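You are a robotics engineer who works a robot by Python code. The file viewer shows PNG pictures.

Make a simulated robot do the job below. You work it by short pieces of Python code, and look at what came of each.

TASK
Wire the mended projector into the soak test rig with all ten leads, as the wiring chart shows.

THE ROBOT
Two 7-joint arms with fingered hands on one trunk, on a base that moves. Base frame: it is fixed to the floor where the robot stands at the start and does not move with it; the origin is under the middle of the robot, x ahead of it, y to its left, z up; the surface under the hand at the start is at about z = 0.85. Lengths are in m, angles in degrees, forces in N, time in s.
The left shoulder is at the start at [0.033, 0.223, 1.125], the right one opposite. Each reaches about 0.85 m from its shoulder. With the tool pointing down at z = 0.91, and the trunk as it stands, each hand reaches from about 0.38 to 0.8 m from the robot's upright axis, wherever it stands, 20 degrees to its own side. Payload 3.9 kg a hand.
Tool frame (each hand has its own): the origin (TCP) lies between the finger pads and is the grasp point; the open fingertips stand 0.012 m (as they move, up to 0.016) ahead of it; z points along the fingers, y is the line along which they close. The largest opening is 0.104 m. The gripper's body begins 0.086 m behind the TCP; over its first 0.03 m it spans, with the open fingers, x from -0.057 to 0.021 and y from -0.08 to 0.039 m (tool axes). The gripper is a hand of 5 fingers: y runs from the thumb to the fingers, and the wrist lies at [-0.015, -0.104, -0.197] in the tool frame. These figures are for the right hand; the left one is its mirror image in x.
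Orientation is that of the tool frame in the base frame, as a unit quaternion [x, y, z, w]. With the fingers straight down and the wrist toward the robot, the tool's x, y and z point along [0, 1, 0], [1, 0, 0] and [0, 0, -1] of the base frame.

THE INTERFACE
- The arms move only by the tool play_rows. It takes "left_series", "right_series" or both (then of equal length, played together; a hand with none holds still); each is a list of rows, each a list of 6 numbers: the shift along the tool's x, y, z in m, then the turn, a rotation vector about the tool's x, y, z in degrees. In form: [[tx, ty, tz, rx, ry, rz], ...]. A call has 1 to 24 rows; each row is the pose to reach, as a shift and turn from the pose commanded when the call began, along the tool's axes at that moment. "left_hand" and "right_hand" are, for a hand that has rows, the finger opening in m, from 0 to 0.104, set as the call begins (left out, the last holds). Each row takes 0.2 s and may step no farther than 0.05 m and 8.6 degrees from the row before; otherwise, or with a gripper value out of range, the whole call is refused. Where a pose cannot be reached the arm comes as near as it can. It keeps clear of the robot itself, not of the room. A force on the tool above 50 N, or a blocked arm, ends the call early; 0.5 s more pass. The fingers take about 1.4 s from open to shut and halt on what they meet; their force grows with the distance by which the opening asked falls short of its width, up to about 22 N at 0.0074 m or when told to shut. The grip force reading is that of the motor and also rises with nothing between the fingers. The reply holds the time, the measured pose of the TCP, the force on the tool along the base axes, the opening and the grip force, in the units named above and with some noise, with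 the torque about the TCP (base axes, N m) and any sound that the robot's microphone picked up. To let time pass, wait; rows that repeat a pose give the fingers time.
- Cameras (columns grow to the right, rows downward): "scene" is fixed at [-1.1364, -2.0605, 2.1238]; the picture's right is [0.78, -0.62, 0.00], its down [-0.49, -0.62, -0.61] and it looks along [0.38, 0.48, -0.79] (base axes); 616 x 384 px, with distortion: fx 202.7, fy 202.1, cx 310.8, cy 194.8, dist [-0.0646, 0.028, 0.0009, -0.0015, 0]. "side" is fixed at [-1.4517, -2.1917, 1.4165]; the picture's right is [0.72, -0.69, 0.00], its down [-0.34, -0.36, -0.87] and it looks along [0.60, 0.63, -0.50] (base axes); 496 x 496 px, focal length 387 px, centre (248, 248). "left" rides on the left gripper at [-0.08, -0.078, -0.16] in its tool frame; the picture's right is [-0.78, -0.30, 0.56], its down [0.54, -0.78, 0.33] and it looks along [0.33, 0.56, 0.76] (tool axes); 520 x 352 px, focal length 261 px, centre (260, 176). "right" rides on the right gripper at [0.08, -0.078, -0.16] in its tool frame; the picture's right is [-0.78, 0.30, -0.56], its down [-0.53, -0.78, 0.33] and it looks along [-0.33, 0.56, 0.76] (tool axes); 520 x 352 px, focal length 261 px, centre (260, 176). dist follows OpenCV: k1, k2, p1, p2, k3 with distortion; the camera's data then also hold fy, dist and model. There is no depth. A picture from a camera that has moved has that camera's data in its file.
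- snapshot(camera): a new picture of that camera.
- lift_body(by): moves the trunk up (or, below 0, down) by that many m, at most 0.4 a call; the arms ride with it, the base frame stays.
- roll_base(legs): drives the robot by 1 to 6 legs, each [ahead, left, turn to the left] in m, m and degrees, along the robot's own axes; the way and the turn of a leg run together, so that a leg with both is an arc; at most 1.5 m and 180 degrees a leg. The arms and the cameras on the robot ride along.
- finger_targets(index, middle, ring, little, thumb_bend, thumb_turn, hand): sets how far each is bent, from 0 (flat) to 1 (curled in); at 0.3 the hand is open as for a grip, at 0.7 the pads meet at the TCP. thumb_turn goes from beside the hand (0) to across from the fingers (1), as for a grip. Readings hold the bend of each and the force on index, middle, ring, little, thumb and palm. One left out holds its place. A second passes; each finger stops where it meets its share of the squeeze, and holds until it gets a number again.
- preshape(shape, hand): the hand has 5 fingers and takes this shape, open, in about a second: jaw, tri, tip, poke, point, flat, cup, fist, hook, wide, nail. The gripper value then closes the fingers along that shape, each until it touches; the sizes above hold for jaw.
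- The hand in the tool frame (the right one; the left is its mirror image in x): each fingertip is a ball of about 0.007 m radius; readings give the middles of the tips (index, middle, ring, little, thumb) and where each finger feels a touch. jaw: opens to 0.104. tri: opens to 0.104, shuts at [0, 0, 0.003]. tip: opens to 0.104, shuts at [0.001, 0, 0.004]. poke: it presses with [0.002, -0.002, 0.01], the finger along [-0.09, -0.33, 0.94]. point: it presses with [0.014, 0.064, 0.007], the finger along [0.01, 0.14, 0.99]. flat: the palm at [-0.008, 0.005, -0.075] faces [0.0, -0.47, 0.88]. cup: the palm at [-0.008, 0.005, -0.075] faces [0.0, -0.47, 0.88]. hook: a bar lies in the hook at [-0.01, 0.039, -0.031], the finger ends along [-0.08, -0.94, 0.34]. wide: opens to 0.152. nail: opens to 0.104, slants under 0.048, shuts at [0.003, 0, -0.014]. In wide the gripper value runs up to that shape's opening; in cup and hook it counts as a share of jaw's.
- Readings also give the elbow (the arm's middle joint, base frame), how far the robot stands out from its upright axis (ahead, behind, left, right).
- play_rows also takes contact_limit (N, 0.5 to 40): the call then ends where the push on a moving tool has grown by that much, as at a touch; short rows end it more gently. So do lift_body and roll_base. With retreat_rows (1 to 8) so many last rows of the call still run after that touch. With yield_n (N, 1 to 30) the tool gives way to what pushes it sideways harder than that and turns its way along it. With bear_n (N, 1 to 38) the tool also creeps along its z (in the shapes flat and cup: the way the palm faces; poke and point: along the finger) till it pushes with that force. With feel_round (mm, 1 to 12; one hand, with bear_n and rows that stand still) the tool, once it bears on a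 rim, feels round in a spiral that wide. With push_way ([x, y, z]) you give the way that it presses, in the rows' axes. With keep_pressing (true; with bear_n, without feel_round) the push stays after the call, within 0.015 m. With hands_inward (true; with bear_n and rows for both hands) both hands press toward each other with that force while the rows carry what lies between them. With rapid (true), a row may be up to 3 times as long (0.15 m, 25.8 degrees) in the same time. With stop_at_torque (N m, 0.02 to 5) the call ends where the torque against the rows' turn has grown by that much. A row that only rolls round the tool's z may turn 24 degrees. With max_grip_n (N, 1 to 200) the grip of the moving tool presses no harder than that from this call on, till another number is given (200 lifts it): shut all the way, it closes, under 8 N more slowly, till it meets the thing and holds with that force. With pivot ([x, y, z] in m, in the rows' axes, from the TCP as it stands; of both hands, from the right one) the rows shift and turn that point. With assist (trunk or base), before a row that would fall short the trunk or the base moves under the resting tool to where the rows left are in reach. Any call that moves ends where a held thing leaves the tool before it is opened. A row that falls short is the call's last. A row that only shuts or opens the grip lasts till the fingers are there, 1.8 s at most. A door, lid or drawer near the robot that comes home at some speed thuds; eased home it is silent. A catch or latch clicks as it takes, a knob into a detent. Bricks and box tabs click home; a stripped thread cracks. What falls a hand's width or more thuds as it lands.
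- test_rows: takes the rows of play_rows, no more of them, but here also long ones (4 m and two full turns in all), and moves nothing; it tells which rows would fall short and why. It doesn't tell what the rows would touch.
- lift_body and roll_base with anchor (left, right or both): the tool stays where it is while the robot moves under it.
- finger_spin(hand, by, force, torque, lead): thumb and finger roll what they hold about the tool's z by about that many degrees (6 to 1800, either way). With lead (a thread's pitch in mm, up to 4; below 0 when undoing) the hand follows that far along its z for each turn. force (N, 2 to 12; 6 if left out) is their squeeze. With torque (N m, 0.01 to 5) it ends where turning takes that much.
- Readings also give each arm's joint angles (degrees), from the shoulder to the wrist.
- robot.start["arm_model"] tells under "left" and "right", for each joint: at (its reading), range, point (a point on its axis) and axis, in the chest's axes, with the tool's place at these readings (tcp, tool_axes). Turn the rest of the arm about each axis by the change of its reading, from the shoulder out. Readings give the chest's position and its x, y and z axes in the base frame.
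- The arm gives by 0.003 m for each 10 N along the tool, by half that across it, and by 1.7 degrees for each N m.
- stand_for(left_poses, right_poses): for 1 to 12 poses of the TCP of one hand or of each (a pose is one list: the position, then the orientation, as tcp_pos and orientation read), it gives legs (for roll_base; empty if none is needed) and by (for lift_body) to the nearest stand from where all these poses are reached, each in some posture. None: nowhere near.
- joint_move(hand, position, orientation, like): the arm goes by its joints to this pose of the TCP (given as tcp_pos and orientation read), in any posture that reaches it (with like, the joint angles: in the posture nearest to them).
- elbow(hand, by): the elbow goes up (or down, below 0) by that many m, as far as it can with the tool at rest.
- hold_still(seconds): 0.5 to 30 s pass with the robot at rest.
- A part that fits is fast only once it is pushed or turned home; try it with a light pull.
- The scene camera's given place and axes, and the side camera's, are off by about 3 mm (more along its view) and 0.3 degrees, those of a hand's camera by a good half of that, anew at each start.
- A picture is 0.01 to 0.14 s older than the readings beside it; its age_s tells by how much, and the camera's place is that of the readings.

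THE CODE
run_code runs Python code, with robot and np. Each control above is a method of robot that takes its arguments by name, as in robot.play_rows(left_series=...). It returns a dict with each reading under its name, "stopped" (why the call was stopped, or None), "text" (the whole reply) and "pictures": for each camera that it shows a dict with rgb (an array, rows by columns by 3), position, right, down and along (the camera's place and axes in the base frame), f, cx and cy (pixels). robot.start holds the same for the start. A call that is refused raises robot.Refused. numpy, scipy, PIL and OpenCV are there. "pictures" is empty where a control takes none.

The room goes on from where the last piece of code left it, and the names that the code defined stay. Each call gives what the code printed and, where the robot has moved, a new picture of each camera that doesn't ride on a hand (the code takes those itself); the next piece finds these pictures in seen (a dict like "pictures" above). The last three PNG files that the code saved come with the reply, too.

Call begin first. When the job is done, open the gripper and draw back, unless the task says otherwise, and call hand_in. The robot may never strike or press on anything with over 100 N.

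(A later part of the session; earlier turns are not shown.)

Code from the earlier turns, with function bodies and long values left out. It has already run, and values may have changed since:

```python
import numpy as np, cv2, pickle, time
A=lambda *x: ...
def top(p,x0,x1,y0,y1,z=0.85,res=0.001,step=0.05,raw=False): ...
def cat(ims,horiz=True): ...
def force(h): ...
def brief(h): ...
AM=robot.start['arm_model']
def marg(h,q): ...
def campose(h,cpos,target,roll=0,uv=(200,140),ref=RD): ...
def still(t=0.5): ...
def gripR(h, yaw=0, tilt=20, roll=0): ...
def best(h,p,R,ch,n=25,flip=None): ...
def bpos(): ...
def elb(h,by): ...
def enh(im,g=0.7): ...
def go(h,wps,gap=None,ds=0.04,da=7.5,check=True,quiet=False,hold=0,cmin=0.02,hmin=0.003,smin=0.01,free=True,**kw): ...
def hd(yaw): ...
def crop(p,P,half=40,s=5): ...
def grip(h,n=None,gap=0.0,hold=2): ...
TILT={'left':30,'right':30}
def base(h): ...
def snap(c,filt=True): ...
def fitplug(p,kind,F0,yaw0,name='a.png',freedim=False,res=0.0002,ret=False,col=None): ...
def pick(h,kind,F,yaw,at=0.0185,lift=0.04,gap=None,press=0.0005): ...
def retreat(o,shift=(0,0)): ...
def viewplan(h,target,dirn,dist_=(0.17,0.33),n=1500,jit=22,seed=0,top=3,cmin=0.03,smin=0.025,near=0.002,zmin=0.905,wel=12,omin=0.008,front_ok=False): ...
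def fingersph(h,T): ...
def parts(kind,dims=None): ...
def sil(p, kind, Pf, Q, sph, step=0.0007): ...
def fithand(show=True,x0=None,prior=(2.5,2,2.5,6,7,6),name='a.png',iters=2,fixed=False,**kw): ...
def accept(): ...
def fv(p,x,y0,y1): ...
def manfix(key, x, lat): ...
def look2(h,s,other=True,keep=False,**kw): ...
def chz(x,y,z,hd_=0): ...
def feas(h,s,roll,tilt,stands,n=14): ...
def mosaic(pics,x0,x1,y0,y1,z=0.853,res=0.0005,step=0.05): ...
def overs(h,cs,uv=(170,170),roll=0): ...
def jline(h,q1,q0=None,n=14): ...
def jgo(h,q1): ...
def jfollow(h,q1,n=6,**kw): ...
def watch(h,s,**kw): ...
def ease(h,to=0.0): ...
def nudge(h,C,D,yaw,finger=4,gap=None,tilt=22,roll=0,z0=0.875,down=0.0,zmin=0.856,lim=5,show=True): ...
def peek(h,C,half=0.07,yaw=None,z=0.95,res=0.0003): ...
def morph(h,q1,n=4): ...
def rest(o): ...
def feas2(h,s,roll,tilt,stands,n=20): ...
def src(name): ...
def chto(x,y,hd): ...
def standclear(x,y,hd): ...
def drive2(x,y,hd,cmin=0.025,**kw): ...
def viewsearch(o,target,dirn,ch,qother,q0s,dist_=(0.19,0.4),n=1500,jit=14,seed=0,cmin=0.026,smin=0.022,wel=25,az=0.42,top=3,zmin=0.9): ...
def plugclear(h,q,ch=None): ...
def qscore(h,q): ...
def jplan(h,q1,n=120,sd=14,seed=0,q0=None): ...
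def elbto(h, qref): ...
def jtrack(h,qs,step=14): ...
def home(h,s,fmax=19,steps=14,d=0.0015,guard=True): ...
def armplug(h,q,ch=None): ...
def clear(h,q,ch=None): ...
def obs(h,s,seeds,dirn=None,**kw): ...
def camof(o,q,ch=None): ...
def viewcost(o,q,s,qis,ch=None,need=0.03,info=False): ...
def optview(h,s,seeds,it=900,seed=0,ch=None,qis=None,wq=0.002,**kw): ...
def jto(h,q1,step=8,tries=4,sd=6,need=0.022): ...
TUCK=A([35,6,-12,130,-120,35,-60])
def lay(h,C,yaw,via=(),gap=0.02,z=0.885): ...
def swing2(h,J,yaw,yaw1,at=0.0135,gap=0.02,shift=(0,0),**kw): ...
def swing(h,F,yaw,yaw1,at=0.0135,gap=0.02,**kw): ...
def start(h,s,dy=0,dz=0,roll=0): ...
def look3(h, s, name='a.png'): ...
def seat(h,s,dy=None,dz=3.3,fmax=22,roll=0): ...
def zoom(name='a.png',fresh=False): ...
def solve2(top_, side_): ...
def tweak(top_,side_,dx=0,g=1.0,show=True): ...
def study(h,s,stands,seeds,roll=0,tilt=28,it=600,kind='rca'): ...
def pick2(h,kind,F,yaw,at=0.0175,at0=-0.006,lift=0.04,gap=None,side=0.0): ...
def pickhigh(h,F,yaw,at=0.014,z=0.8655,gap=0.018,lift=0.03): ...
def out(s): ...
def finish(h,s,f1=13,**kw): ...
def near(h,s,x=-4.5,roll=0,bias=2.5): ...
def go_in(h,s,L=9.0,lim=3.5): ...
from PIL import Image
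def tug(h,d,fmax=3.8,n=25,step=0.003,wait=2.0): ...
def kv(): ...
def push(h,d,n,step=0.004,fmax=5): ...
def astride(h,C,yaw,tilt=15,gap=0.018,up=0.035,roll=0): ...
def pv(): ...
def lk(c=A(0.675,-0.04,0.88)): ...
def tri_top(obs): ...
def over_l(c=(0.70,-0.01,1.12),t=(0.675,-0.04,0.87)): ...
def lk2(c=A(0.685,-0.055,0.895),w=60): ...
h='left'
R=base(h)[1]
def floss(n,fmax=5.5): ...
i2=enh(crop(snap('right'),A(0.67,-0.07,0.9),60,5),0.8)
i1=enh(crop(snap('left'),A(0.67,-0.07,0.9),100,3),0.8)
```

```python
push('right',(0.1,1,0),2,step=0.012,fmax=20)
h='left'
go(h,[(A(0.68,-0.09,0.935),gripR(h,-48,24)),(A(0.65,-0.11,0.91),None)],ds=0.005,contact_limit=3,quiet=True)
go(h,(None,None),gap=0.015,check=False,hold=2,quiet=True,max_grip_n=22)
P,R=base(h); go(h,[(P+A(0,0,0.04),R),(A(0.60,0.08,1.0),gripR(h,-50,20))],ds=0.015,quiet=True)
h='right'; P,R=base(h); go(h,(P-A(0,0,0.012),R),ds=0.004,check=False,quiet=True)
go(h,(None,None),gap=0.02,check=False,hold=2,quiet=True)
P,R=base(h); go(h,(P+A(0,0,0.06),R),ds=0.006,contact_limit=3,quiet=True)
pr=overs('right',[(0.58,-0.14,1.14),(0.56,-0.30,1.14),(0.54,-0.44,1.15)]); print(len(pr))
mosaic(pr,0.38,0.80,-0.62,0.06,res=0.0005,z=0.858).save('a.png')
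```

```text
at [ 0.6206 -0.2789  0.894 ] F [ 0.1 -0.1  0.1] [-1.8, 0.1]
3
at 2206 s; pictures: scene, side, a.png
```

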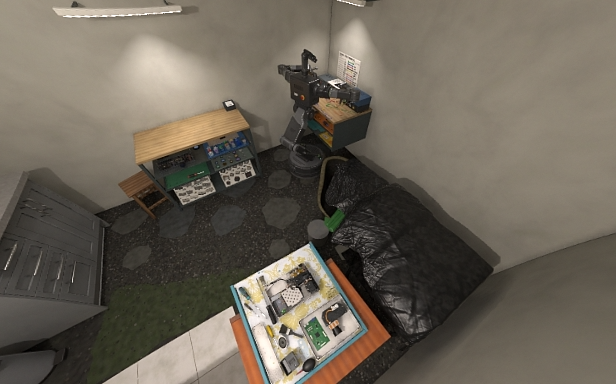

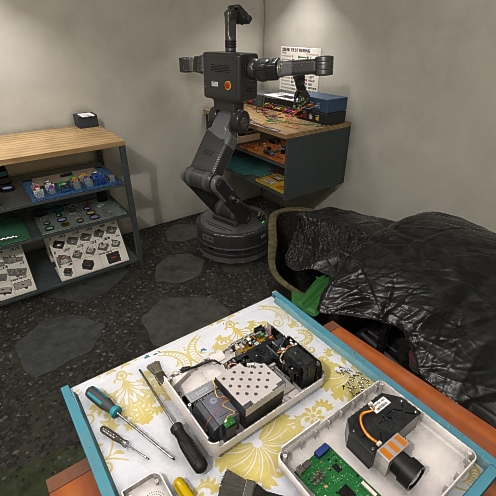

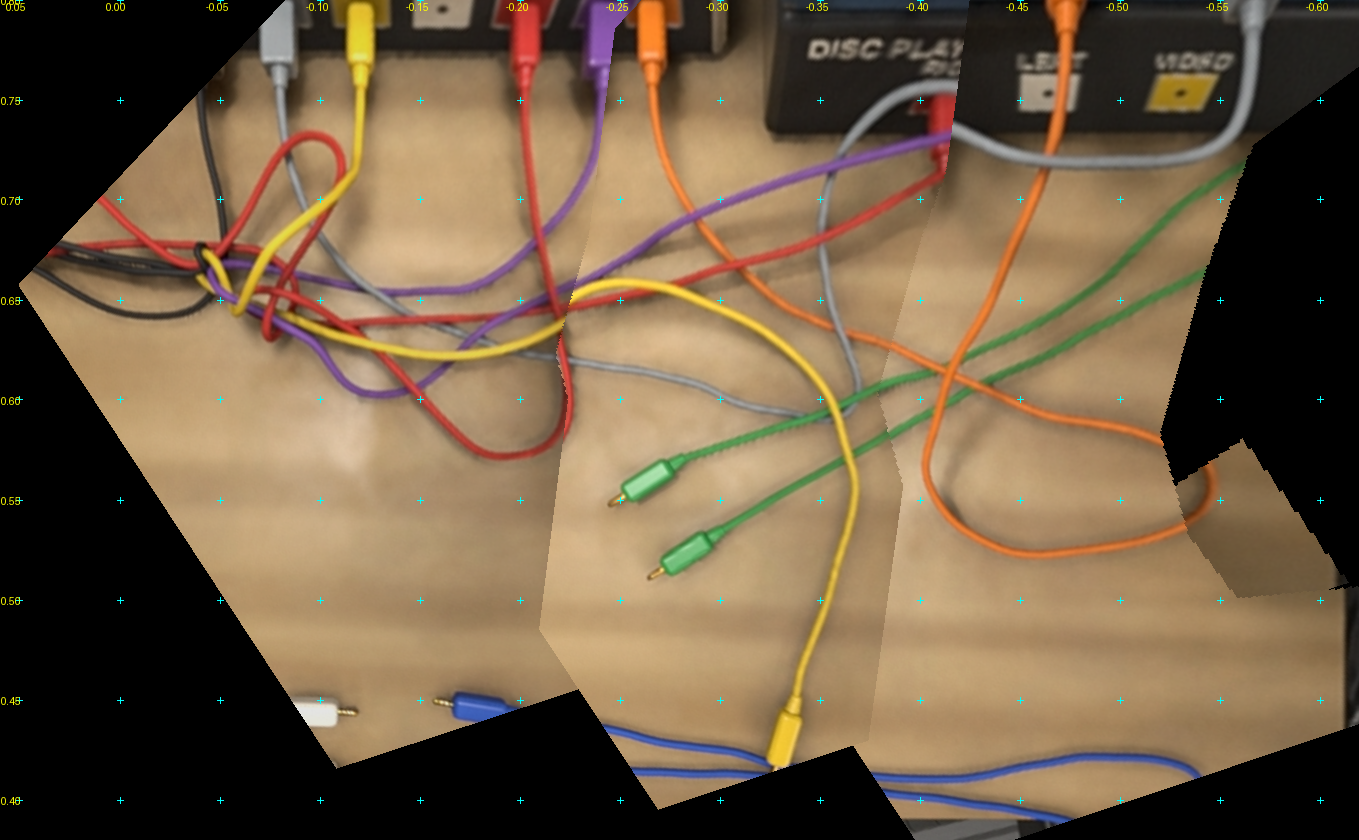

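```python
jto('left',TUCK,step=10)
go('right',(A(0.62,-0.42,1.02),gripR('right',30,20)),quiet=True)
drive2(0.0,-0.27,0); print(bpos()); brief('right')
h='right'; TILT[h]=15
for yw,P in [(0,(0.435,-0.333,0.865)),(-10,(0.435,-0.333,0.865)),(110,(0.49,-0.47,0.865)),(120,(0.49,-0.47,0.865))]:
    qs=[q for q in best(h,A(P),gripR(h,yw,15),chz(*bpos()[:2],1.196,bpos()[2]),10,1) if q[5]>0]; qs.sort(key=lambda q:-marg(h,q))
    print(yw,[(q.round(0).tolist(),round(marg(h,q))) for q in qs[:2]])
```

```text
via [  57.   39.  -45.  123. -123.   49.  -78.] score 0.048 cap 0.040
left tcp [ 0.56   -0.2003  1.3694] F [-0.1 -0.2  0. ] gap 0.0139 gf 0.1 ff [0.1, 0.0, 0.1, 0.1, 0.0, 0.0] elb [ 0.33 -0.03  0.94] q [34.9, 7.4, -12.4, 130.2, -119.6, 33.7, -59.4] stop: None
   left clear 0.081 tcp [ 0.39  -0.222  1.37 ] elb [ 0.21 -0.    0.94]
   right clear 0.161 tcp [ 0.395 -0.45   1.02 ] elb [ 0.28 -0.66  1.3 ]
base [-0.0014 -0.2669  0.15  ] None [0.445, 0.359, 0.319, 0.465]
[-0.0014 -0.2669  0.15  ]
right tcp [ 0.3942 -0.4544  1.0189] F [ 0.1  0.  -0.7] gap 0.022 gf 0.0 ff [0.0, 0.1, 0.0, 0.0, 0.0, 0.0] elb [ 0.28 -0.66  1.31] q [114.9, 34.0, -114.6, 131.9, -107.0, 102.9, -5.2] stop: None
0 [([99.0, 1.0, -125.0, 95.0, -96.0, 92.0, 9.0], 22), ([84.0, 8.0, -107.0, 95.0, -113.0, 110.0, 4.0], 5)]
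-10 [([101.0, -2.0, -128.0, 89.0, -88.0, 91.0, 13.0], 19), ([85.0, 6.0, -108.0, 89.0, -106.0, 110.0, 11.0], 5)]
110 [([88.0, 58.0, -111.0, 103.0, -109.0, 28.0, -140.0], 32), ([57.0, 58.0, -71.0, 103.0, -113.0, 44.0, -151.0], 21)]
120 [([84.0, 58.0, -105.0, 98.0, -89.0, 30.0, -168.0], 4), ([90.0, 57.0, -113.0, 98.0, -86.0, 26.0, -168.0], 4)]
at 2227 s; pictures: scene, side
```

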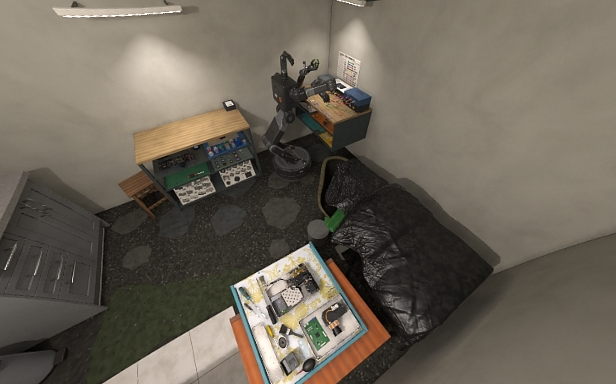

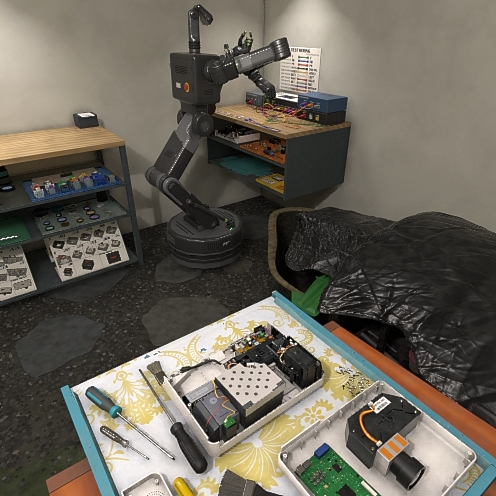

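```python
R=gripR(h,-8,15)
go(h,[(A(0.40,-0.36,0.96),R),(A(0.385,-0.327,0.905),R)],gap=0.021); still()
b=snap(h); F,yaw,im=fitplug(b,'rca',A(0.417,-0.3295),166); print(F,yaw)
cat([im,enh(top(b,0.38,0.52,-0.41,-0.26,z=0.856,res=0.0003,step=0.02),0.8)]).save('a.png')
```

```text
right tcp [ 0.3845 -0.3257  0.9049] F [-0.5  0.8 -0.2] gap 0.0188 gf 0.1 ff [0.0, 0.1, 0.1, 0.0, 0.0, 0.1] elb [ 0.34 -0.48  1.24] q [100.1, 0.9, -118.4, 100.1, -88.7, 100.3, 19.5] stop: None
  plug front [ 0.4177 -0.3277  0.8561] yaw 163.5 score 179 []
[ 0.4177 -0.3277  0.8561] 163.46160822457927
at 2230 s; pictures: scene, side, a.png
```

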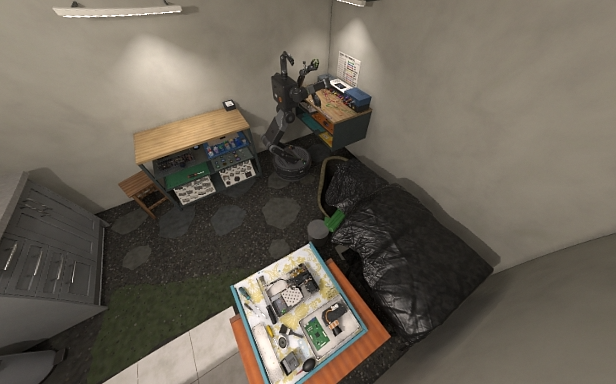

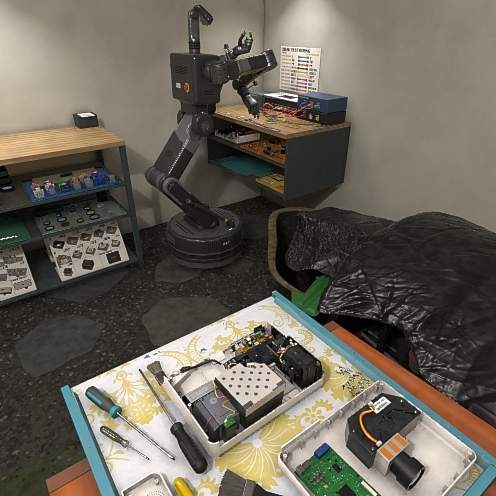

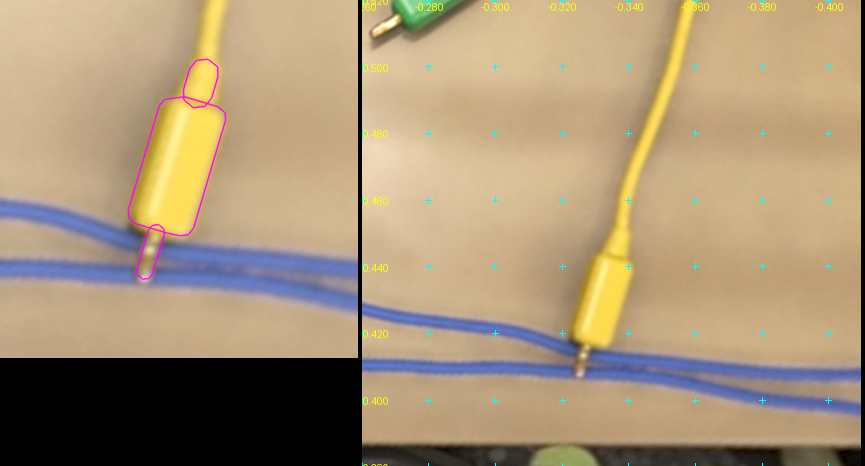

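```python
C=A(F[0],F[1],0)-hd(yaw)*0.015; yw=-11; F1=C+hd(yw)*0.015
im=pick(h,'rca',F1,yw,at=0.015,gap=0.02,press=0.0005,lift=0.025); im.save('a.png')
```

```text
>> stopped in row 9 (right hand): the force on the tool changed by as much as was asked; the commanded pose now lies on the row's line, as far along as the tool got
right tcp [ 0.4306 -0.3324  0.8627] F [-0.6  0.5 -0.1] gap 0.0194 gf 0.2 ff [0.0, 0.0, 0.0, 0.0, 0.1, 0.1] elb [ 0.34 -0.47  1.21] q [94.8, -0.2, -121.8, 87.3, -92.4, 97.3, 13.1] stop: stopped in row 9 (right hand): the force on the tool changed by as much as was asked; the commanded pose now lies on the row's line, as far along as the tool got
right tcp [ 0.4305 -0.3326  0.8626] F [-0.3 -0.6 -0.2] gap 0.0079 gf 2.4 ff [3.0, 0.0, 0.1, 0.0, 3.0, 0.0] elb [ 0.34 -0.47  1.21] q [94.8, -0.2, -121.9, 87.3, -92.4, 97.3, 13.1] stop: None
right tcp [ 0.4306 -0.3326  0.8626] F [ 0.4  0.1 -0.8] gap 0.0069 gf 10.1 ff [10.0, 0.0, 0.1, 0.0, 9.9, 0.0] elb [ 0.34 -0.47  1.21] q [94.8, -0.3, -121.9, 87.3, -92.4, 97.3, 13.1] stop: None
right tcp [ 0.4316 -0.3327  0.8863] F [-0.   0.1  0. ] gap 0.007 gf 9.8 ff [10.0, 0.1, 0.1, 0.0, 9.9, 0.0] elb [ 0.34 -0.48  1.22] q [97.7, 0.9, -120.1, 89.7, -91.1, 98.6, 12.7] stop: None
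at 2241 s; pictures: scene, side, a.png
```

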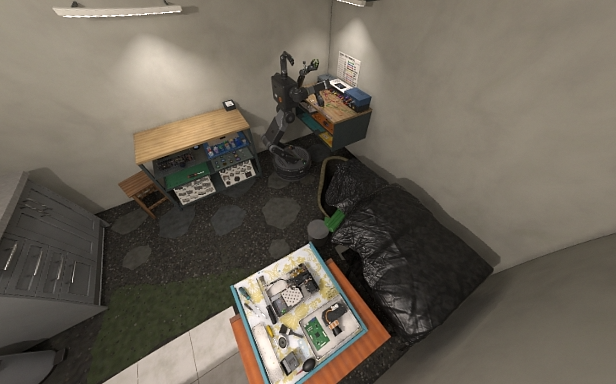

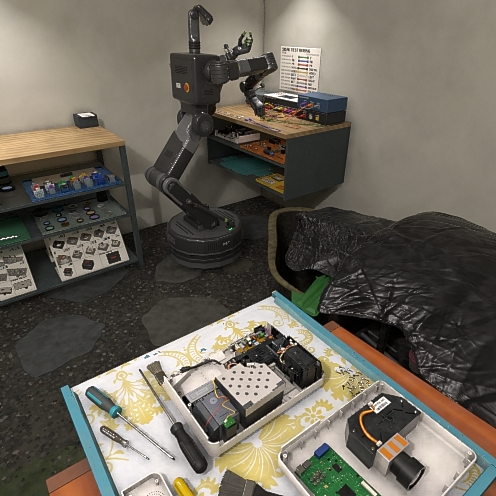

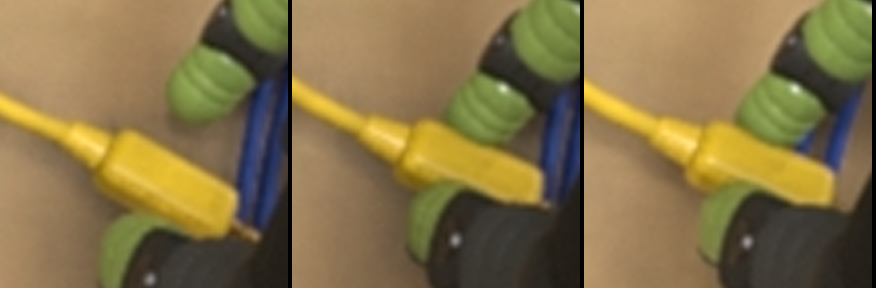

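```python
r=go(h,[(A(0.45,-0.385,0.915),gripR(h,22,15)),(A(0.475,-0.45,0.925),gripR(h,58,15)),(A(0.49,-0.485,0.925),gripR(h,68,15))],ds=0.01,da=6,contact_limit=2.5); still()
push(h,(-0.3,-1,0),14,step=0.004,fmax=2.8)
b=snap(h); Image.fromarray(b['rgb']).resize((1040,704),Image.BICUBIC).save('a.png')
```

```text
right tcp [ 0.4899 -0.4856  0.9243] F [-1.2 -0.8 -0.4] gap 0.007 gf 10.0 ff [9.5, 0.0, 0.1, 0.0, 9.6, 0.1] elb [ 0.23 -0.74  1.24] q [105.7, 52.4, -124.7, 117.4, -137.4, 56.0, -67.5] stop: None
at [ 0.4738 -0.5389  0.9247] F [ 0.4  0.6 -0.5] [-0.3, 0.1, 0.3, 0.6, -0.0, 0.0, 1.1, -0.0, 0.1, -0.1, 0.8, 0.1, 0.4, 0.7]
at 2259 s; pictures: scene, side, a.png
```

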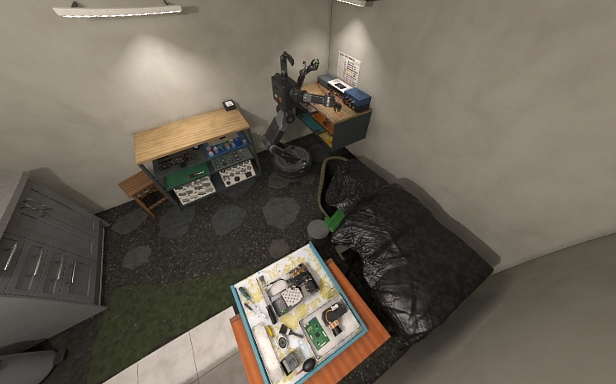

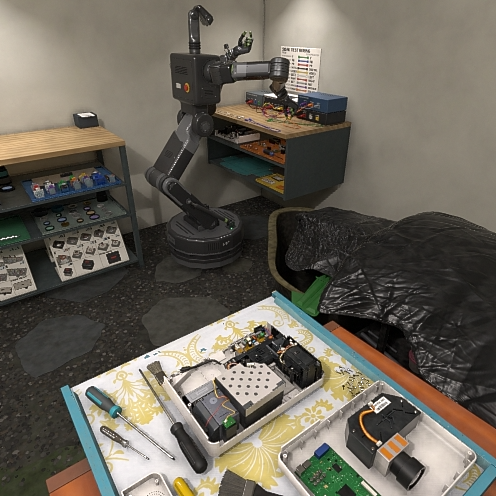

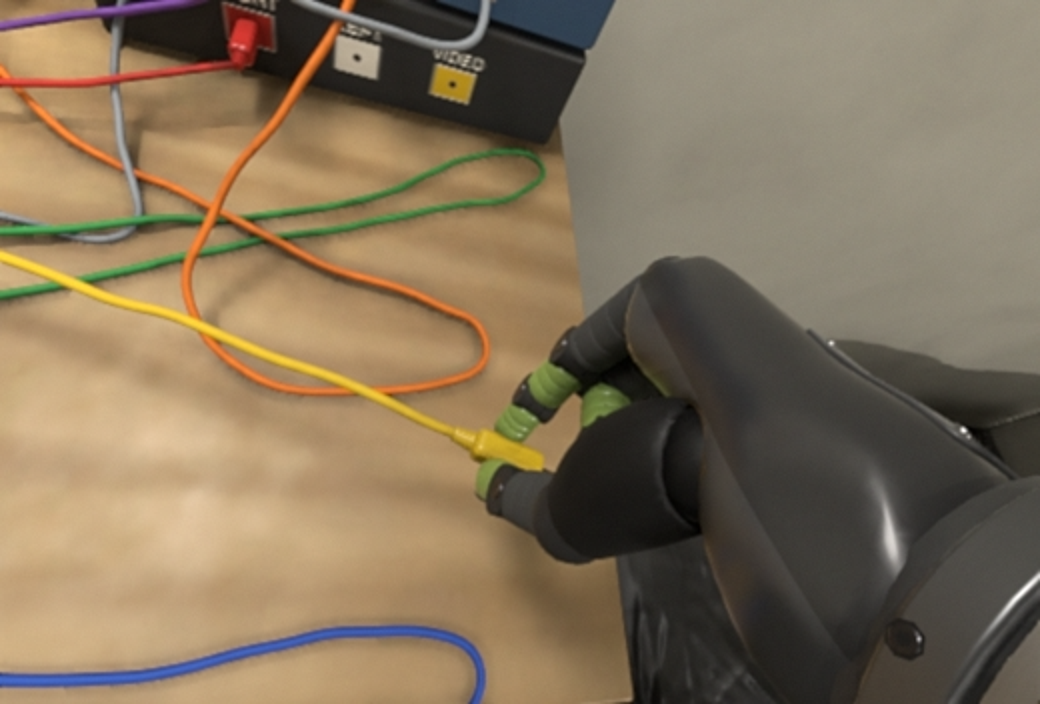

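```python
im=lay(h,(0.482,-0.478),114,via=[(A(0.44,-0.51,0.905),gripR(h,75,15)),(A(0.44,-0.49,0.88),gripR(h,90,15))],z=0.875,gap=0.022)
im.save('a.png'); b=snap(h); Image.fromarray(b['rgb']).resize((1040,704),Image.BICUBIC).save('b.png')
```

```text
right tcp [ 0.4839 -0.4768  0.8736] F [-0.4  0.1  0.5] gap 0.0062 gf 10.1 ff [9.1, 0.1, 0.0, 0.1, 9.0, 0.0] elb [ 0.22 -0.75  1.21] q [98.7, 55.5, -125.4, 101.9, -96.6, 21.1, -149.8] stop: None
  >> stopped in row 9 (right hand): the force on the tool changed by as much as was asked; the commanded pose now lies on the row's line, as far along as the tool got
right tcp [ 0.4826 -0.4781  0.8623] F [ 0.1 -0.3  0.4] gap 0.0061 gf 12.2 ff [12.0, 0.0, 0.0, 0.1, 12.7, 0.0] elb [ 0.22 -0.75  1.21] q [97.1, 55.1, -125.5, 101.0, -98.0, 19.9, -149.0] stop: stopped in row 9 (right hand): the force on the tool changed by as much as was asked; the commanded pose now lies on the row's line, as far along as the tool got
right tcp [ 0.4823 -0.478   0.8622] F [ 0.  -1.   0.1] gap 0.0234 gf 0.1 ff [0.0, 0.1, 0.0, 0.1, 0.4, 0.1] elb [ 0.22 -0.75  1.21] q [97.1, 55.1, -125.5, 101.1, -98.1, 19.9, -149.0] stop: None
at 2273 s; pictures: scene, side, a.png, b.png
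```

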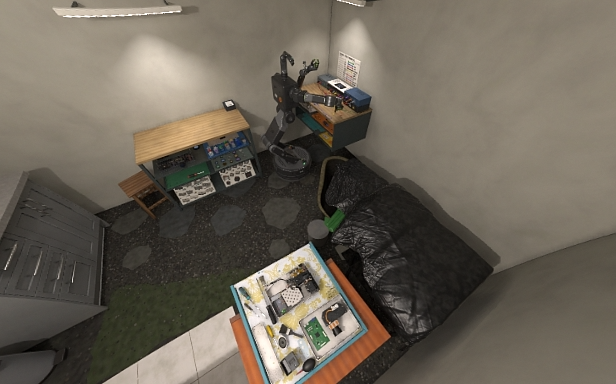

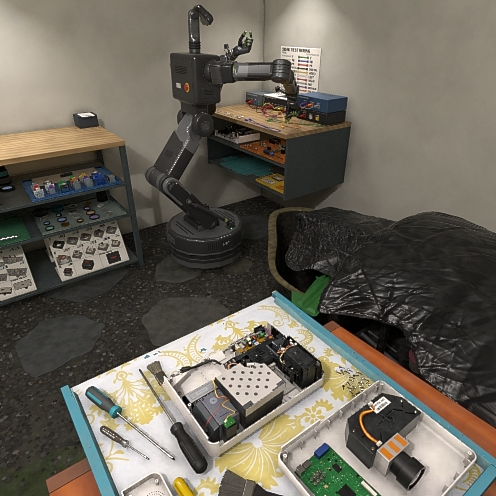

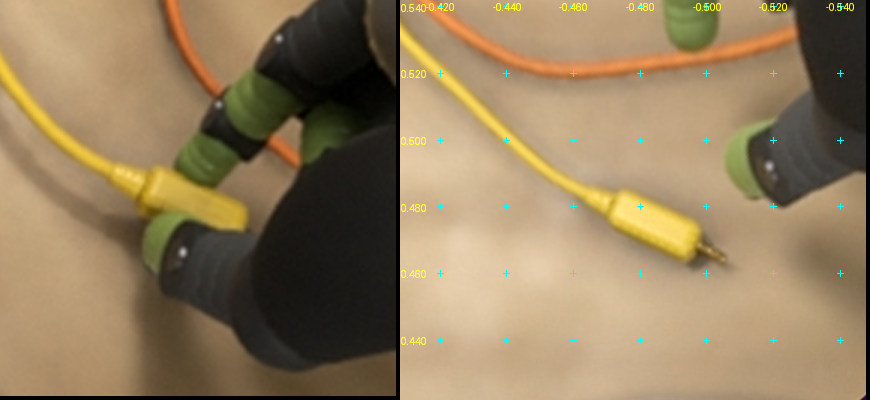

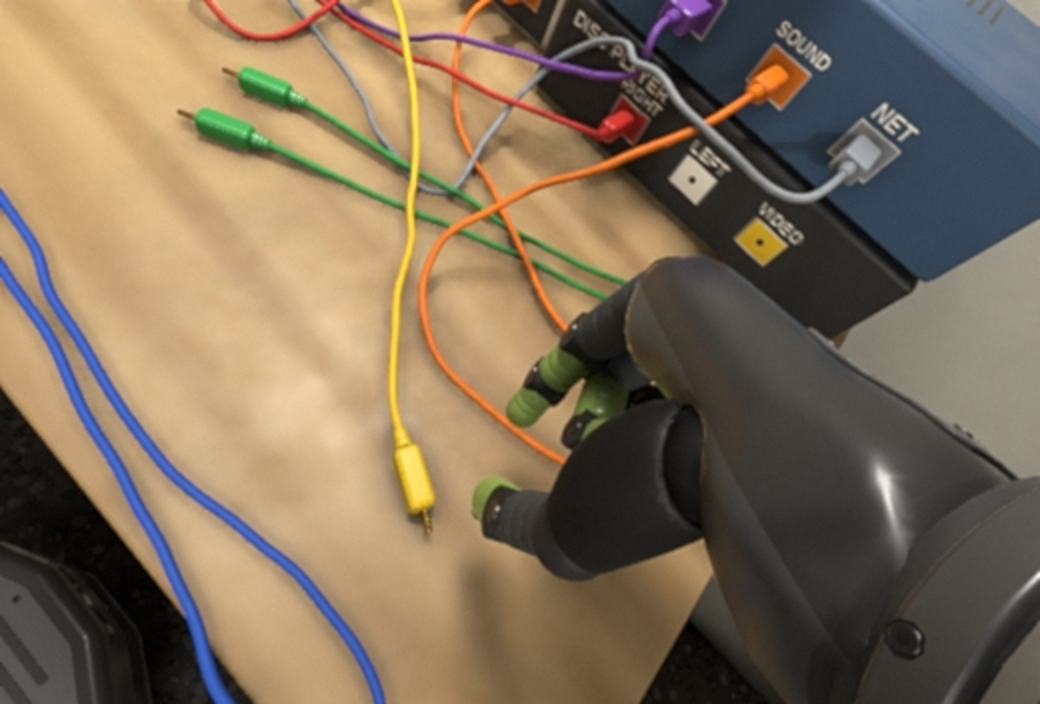

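```python
WW=[]
for c,t in [((0.64,-0.33,1.16),(0.56,-0.35,0.86)),((0.42,-0.36,1.11),(0.56,-0.36,0.86))]:
    P,R=campose('right',c,t,roll=0,uv=(170,150)); print(P.round(3)); go('right',(P,R),quiet=True); still(); WW.append(snap('right'))
cat([enh(top(b,0.48,0.68,-0.45,-0.22,z=0.86,res=0.0003,step=0.02),0.8) for b in WW]).save('b.png')
```

```text
[ 0.581 -0.42   0.997]
[ 0.496 -0.439  0.948]
at 2280 s; pictures: scene, side, b.png
```

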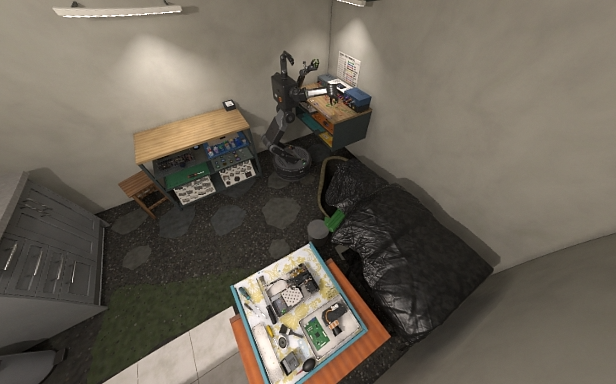

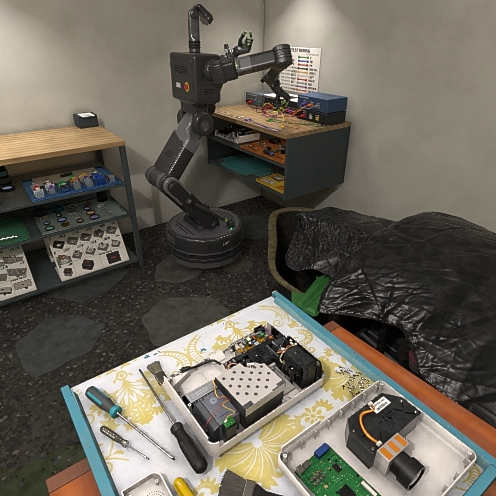

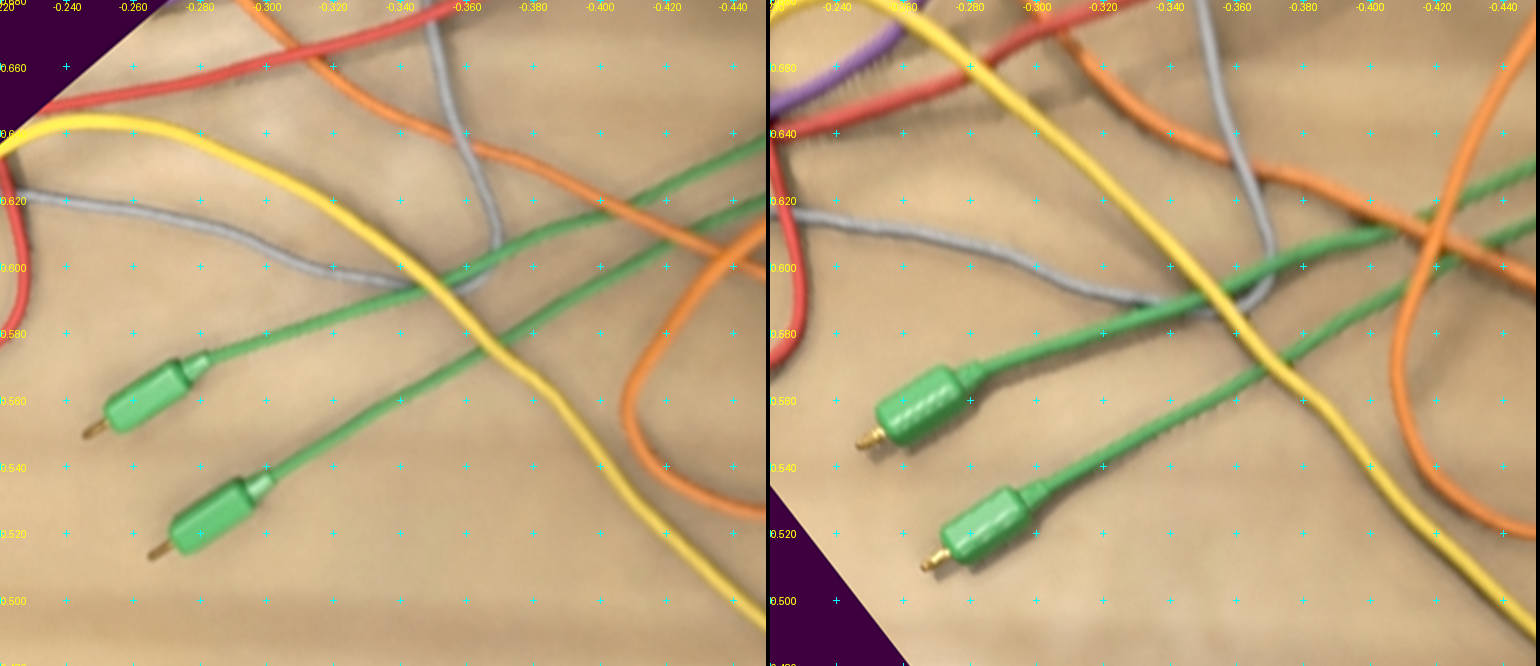

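```python
i1=astride('right',(0.6175,-0.321,0.869),55,15,gap=0.014,up=0.04)
grip('right',6,gap=0.0,hold=3); still(); c=base(h)[0]; i2=enh(crop(snap(h),c,50,5),0.8)
r=go(h,[(A(0.61,-0.318,0.895),gripR(h,55,15)),(A(0.56,-0.29,0.90),gripR(h,62,15))],ds=0.006,contact_limit=3); still(); i3=enh(crop(snap(h),base(h)[0],50,5),0.8)
cat([i1,i2,i3]).save('a.png')
```

```text
right tcp [ 0.6181 -0.3214  0.8734] F [-0.4 -0.5 -0.2] gap 0.0132 gf 0.0 ff [0.0, 0.0, 0.0, 0.1, 0.1, 0.0] elb [ 0.34 -0.54  1.18] q [90.2, 12.4, -115.5, 73.8, -127.7, 62.6, -59.1] stop: None
right tcp [ 0.618  -0.3215  0.8734] F [-0.2 -0.5  1.3] gap 0.0 gf 5.9 ff [0.0, 0.1, 0.0, 0.1, 0.1, 0.0] elb [ 0.34 -0.54  1.18] q [90.2, 12.4, -115.5, 73.8, -127.7, 62.6, -59.1] stop: None
right tcp [ 0.5608 -0.2902  0.8997] F [ 0.4 -0.5  0.4] gap 0.0 gf 5.7 ff [0.0, 0.1, 0.0, 0.1, 0.0, 0.1] elb [ 0.34 -0.56  1.21] q [96.0, 14.8, -115.9, 89.9, -128.4, 66.3, -55.4] stop: None
at 2292 s; pictures: scene, side, a.png
```

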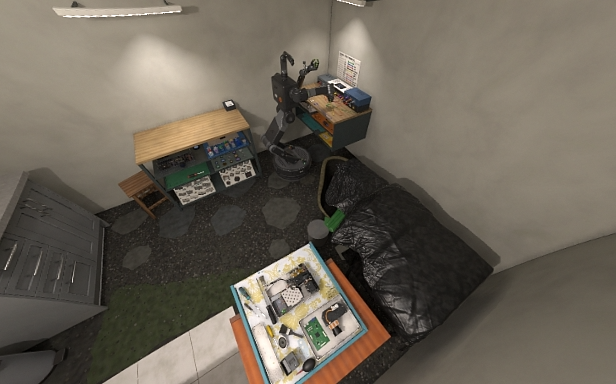

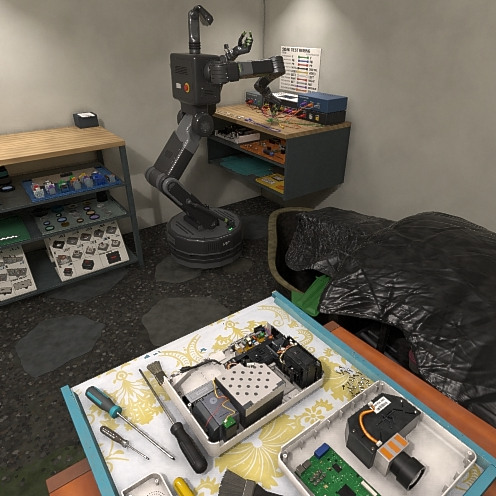

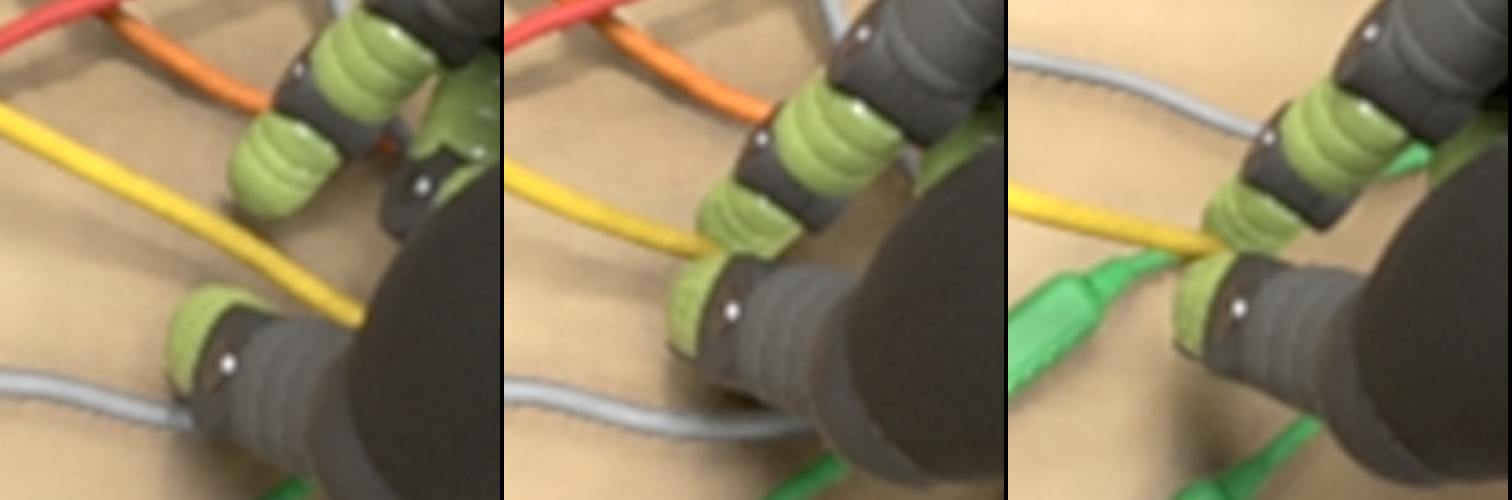

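```python
r=go(h,[(A(0.49,-0.262,0.895),gripR(h,75,15)),(A(0.44,-0.215,0.89),gripR(h,85,15))],ds=0.006,contact_limit=2.5)
go(h,[(A(0.452,-0.245,0.875),gripR(h,85,15)),(A(0.458,-0.255,0.868),None)],ds=0.006,contact_limit=2.5,quiet=True)
go(h,(None,None),gap=0.02,check=False,hold=2,quiet=True,max_grip_n=22)
P,R=base(h); go(h,(P+A(0,0,0.06),R),ds=0.008,contact_limit=3,quiet=True)
pr=overs('right',[(0.47,-0.22,1.13),(0.46,-0.40,1.13)])
mosaic(pr,0.38,0.68,-0.56,-0.08,res=0.0004,z=0.856).save('a.png')
```

```text
right tcp [ 0.4405 -0.2148  0.8888] F [ 0.7 -0.1 -0.6] gap 0.0 gf 6.1 ff [0.0, 0.0, 0.1, 0.1, 0.0, 0.0] elb [ 0.34 -0.54  1.21] q [95.4, 12.5, -116.7, 108.7, -138.7, 65.6, -54.1] stop: None
at 2311 s; pictures: scene, side, a.png
```

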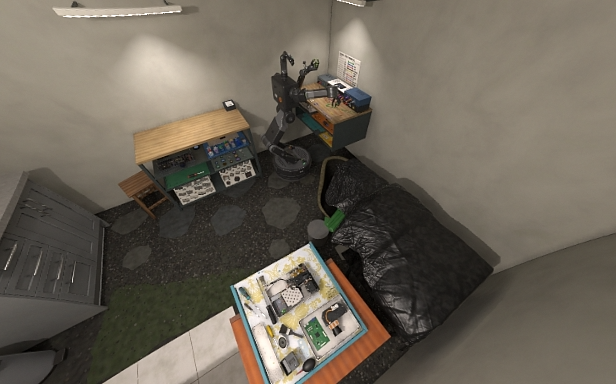

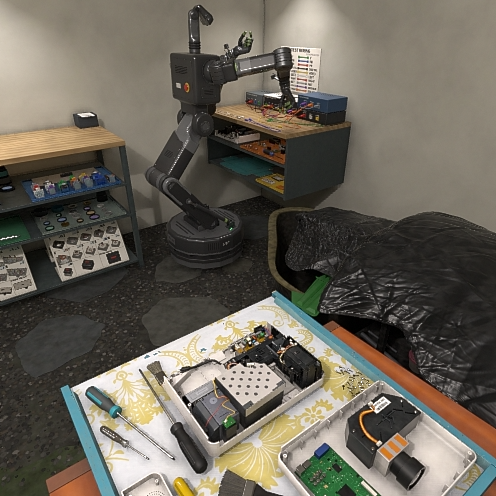

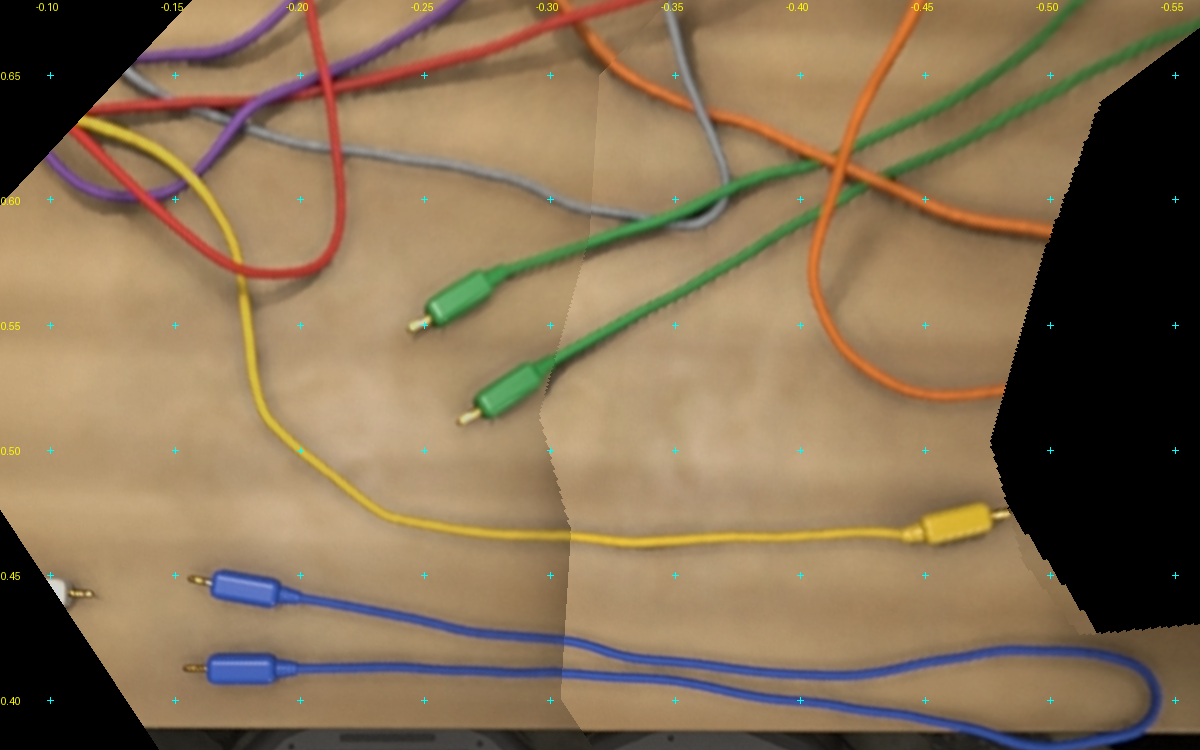

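```python
for st in [(0,-0.10,1.196,0),(0.03,-0.08,1.196,10),(0.06,-0.10,1.196,15),(0.08,-0.08,1.196,0),(0.06,-0.14,1.196,10)]:
    for yw in (-60,-70):
        qs=[q for q in best(h,A(0.47,-0.46,0.865),gripR(h,yw,35),chz(*st),10,1) if q[5]>0]; qs.sort(key=lambda q:-marg(h,q))
        print(st,yw,[(q.round(0).tolist(),round(marg(h,q))) for q in qs[:2]])
    print(standclear(st[0],st[1],st[3]))
```

```text
(0, -0.1, 1.196, 0) -60 [([97.0, 27.0, -135.0, 80.0, -91.0, 97.0, 33.0], 12), ([88.0, 33.0, -117.0, 80.0, -104.0, 108.0, 32.0], 7)]
(0, -0.1, 1.196, 0) -70 [([97.0, 23.0, -138.0, 72.0, -81.0, 97.0, 35.0], 9), ([85.0, 31.0, -112.0, 72.0, -100.0, 111.0, 35.0], 4)]
   left clear 0.127 tcp [ 0.389 -0.06   1.371] elb [0.22 0.16 0.94]
   right clear 0.084 tcp [ 0.477 -0.307  0.949] elb [ 0.25 -0.54  1.26]
[np.float64(0.12708391952481035), np.float64(0.08378507688273085)]
(0.03, -0.08, 1.196, 10) -60 [([97.0, 50.0, -131.0, 98.0, -99.0, 101.0, 42.0], 14), ([88.0, 54.0, -117.0, 98.0, -106.0, 109.0, 40.0], 6)]
(0.03, -0.08, 1.196, 10) -70 [([97.0, 47.0, -131.0, 91.0, -91.0, 101.0, 45.0], 14), ([89.0, 51.0, -118.0, 91.0, -98.0, 108.0, 44.0], 7)]
   left clear 0.074 tcp [0.407 0.027 1.371] elb [0.2  0.21 0.94]
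   right clear 0.084 tcp [ 0.535 -0.201  0.949] elb [ 0.36 -0.47  1.26]
[np.float64(0.0741755994742958), np.float64(0.08378507688273107)]
(0.06, -0.1, 1.196, 15) -60 [([99.0, 56.0, -134.0, 109.0, -98.0, 102.0, 51.0], 13), ([92.0, 60.0, -124.0, 109.0, -102.0, 107.0, 50.0], 8)]
(0.06, -0.1, 1.196, 15) -70 [([97.0, 56.0, -131.0, 103.0, -92.0, 102.0, 54.0], 13), ([92.0, 58.0, -123.0, 103.0, -95.0, 106.0, 54.0], 9)]
   left clear 0.081 tcp [0.426 0.04  1.371] elb [0.2  0.2  0.94]
   right clear 0.084 tcp [ 0.574 -0.176  0.949] elb [ 0.42 -0.46  1.26]
[np.float64(0.08050863114340406), np.float64(0.08378507688273107)]
(0.08, -0.08, 1.196, 0) -60 [([97.0, 39.0, -131.0, 101.0, -98.0, 101.0, 44.0], 14), ([89.0, 43.0, -120.0, 101.0, -104.0, 108.0, 43.0], 7)]
(0.08, -0.08, 1.196, 0) -70 [([100.0, 35.0, -136.0, 94.0, -87.0, 97.0, 47.0], 11), ([89.0, 42.0, -119.0, 94.0, -97.0, 109.0, 47.0], 6)]
   left clear 0.065 tcp [ 0.469 -0.04   1.371] elb [0.3  0.18 0.94]
   right clear 0.084 tcp [ 0.557 -0.287  0.949] elb [ 0.33 -0.52  1.26]
[np.float64(0.06472366551161213), np.float64(0.08378507688273085)]
(0.06, -0.14, 1.196, 10) -60 [([94.0, 44.0, -127.0, 104.0, -95.0, 104.0, 53.0], 11), ([90.0, 47.0, -121.0, 104.0, -98.0, 108.0, 52.0], 7)]
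(0.06, -0.14, 1.196, 10) -70 [([90.0, 46.0, -120.0, 98.0, -91.0, 108.0, 56.0], 7), ([103.0, 37.0, -141.0, 98.0, -80.0, 94.0, 55.0], 6)]
   left clear 0.081 tcp [ 0.437 -0.033  1.371] elb [0.23 0.15 0.94]
   right clear 0.084 tcp [ 0.565 -0.261  0.949] elb [ 0.39 -0.53  1.26]
[np.float64(0.08050863114340406), np.float64(0.08378507688273107)]
at 2311 s; pictures: none, as the robot has not moved
```

```python
h='right'; TILT[h]=35
go(h,(A(0.42,-0.56,1.0),gripR(h,0,30)),quiet=True)
drive2(0.055,-0.115,10); print(bpos()); brief(h)
F0=A(0.474,-0.477); yw=-66
P=A(F0[0],F0[1],0.93)-hd(yw)*0.05
go(h,(P,gripR(h,-40,35)))
elb(h,0.06); brief(h)
```

```text
left clear 0.086 tcp [ 0.431 -0.007  1.37 ] elb [0.22 0.18 0.94]
   right clear 0.142 tcp [ 0.519 -0.33   1.002] elb [ 0.36 -0.53  1.26]
base [ 0.0548 -0.1203  9.85  ] None [0.445, 0.359, 0.318, 0.537]
[ 0.0548 -0.1203  9.85  ]
right tcp [ 0.52   -0.3329  0.9997] F [0.3 0.2 0.1] gap 0.0201 gf 0.0 ff [0.1, 0.0, 0.0, 0.1, 0.0, 0.1] elb [ 0.36 -0.54  1.27] q [110.8, 49.7, -120.0, 131.6, -122.3, 104.7, 0.2] stop: None
right tcp [ 0.4557 -0.4291  0.9314] F [-0.5 -0.2 -0.2] gap 0.0201 gf 0.0 ff [0.1, 0.0, 0.1, 0.0, 0.1, 0.0] elb [ 0.37 -0.54  1.21] q [95.5, 51.7, -118.8, 122.0, -106.3, 116.3, 44.0] stop: None
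right tcp [ 0.4556 -0.4291  0.9313] F [ 0.2  0.1 -0.5] gap 0.0201 gf 0.2 ff [0.0, 0.0, 0.0, 0.0, 0.0, 0.0] elb [ 0.37 -0.54  1.21] q [95.5, 51.7, -118.8, 122.0, -106.3, 116.3, 44.0] stop: None
right tcp [ 0.4556 -0.4291  0.9313] F [ 0.2  0.1 -0.5] gap 0.0201 gf 0.2 ff [0.0, 0.0, 0.0, 0.0, 0.0, 0.0] elb [ 0.37 -0.54  1.21] q [95.5, 51.7, -118.8, 122.0, -106.3, 116.3, 44.0] stop: None
at 2320 s; pictures: scene, side
```

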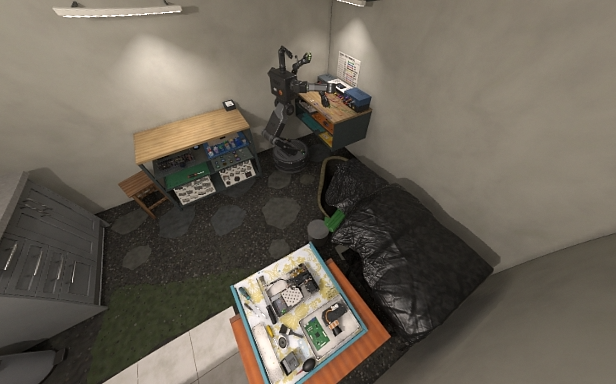

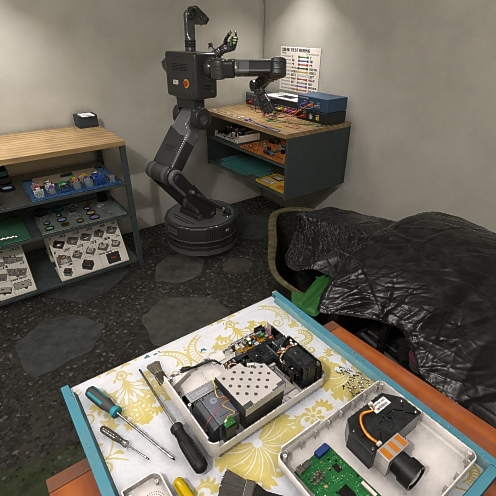

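```python
print(AM['right']['range'])
ch=chz(*bpos()[:2],1.196,bpos()[2])
Rk=gripR(h,-66,35); Ph=A(F0[0],F0[1],0.905)-hd(-66)*0.045
qs=[q for q in best(h,Ph,Rk,ch,14,1) if q[5]>0]; qs.sort(key=lambda q:-marg(h,q)); print([(q.round(0).tolist(),round(marg(h,q)),round(float(qscore(h,q)),3)) for q in qs[:3]])
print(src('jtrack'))
```

```text
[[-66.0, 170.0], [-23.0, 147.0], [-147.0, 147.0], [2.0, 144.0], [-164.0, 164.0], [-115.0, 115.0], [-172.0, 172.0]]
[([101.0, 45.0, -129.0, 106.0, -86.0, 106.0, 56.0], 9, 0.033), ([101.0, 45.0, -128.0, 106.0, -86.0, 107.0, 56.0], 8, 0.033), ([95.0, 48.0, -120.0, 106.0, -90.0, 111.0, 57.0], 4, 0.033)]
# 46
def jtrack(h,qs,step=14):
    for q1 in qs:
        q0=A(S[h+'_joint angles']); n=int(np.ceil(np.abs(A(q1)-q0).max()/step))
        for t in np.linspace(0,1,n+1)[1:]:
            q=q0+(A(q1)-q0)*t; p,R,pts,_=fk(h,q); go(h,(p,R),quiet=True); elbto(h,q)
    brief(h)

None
at 2320 s; pictures: none, as the robot has not moved
```

```python
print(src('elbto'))
try:
    jtrack(h,[qs[0]],step=7)
except RuntimeError as e: print(e); brief(h)
still(); b=snap(h); F,yaw,im=fitplug(b,'rca',F0,-77); print(F,yaw); im.save('a.png')
```

```text
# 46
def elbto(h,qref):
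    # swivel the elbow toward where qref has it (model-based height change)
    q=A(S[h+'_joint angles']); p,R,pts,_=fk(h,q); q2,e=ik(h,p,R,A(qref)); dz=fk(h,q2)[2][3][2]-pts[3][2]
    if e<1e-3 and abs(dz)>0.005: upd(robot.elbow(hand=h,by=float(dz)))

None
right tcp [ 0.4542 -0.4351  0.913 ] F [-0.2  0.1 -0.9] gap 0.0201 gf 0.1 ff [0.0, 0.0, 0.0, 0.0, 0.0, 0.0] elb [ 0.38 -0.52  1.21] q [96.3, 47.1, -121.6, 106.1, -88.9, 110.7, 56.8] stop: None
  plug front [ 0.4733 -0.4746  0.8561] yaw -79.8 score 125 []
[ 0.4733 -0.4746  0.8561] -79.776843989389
at 2325 s; pictures: scene, side, a.png
```

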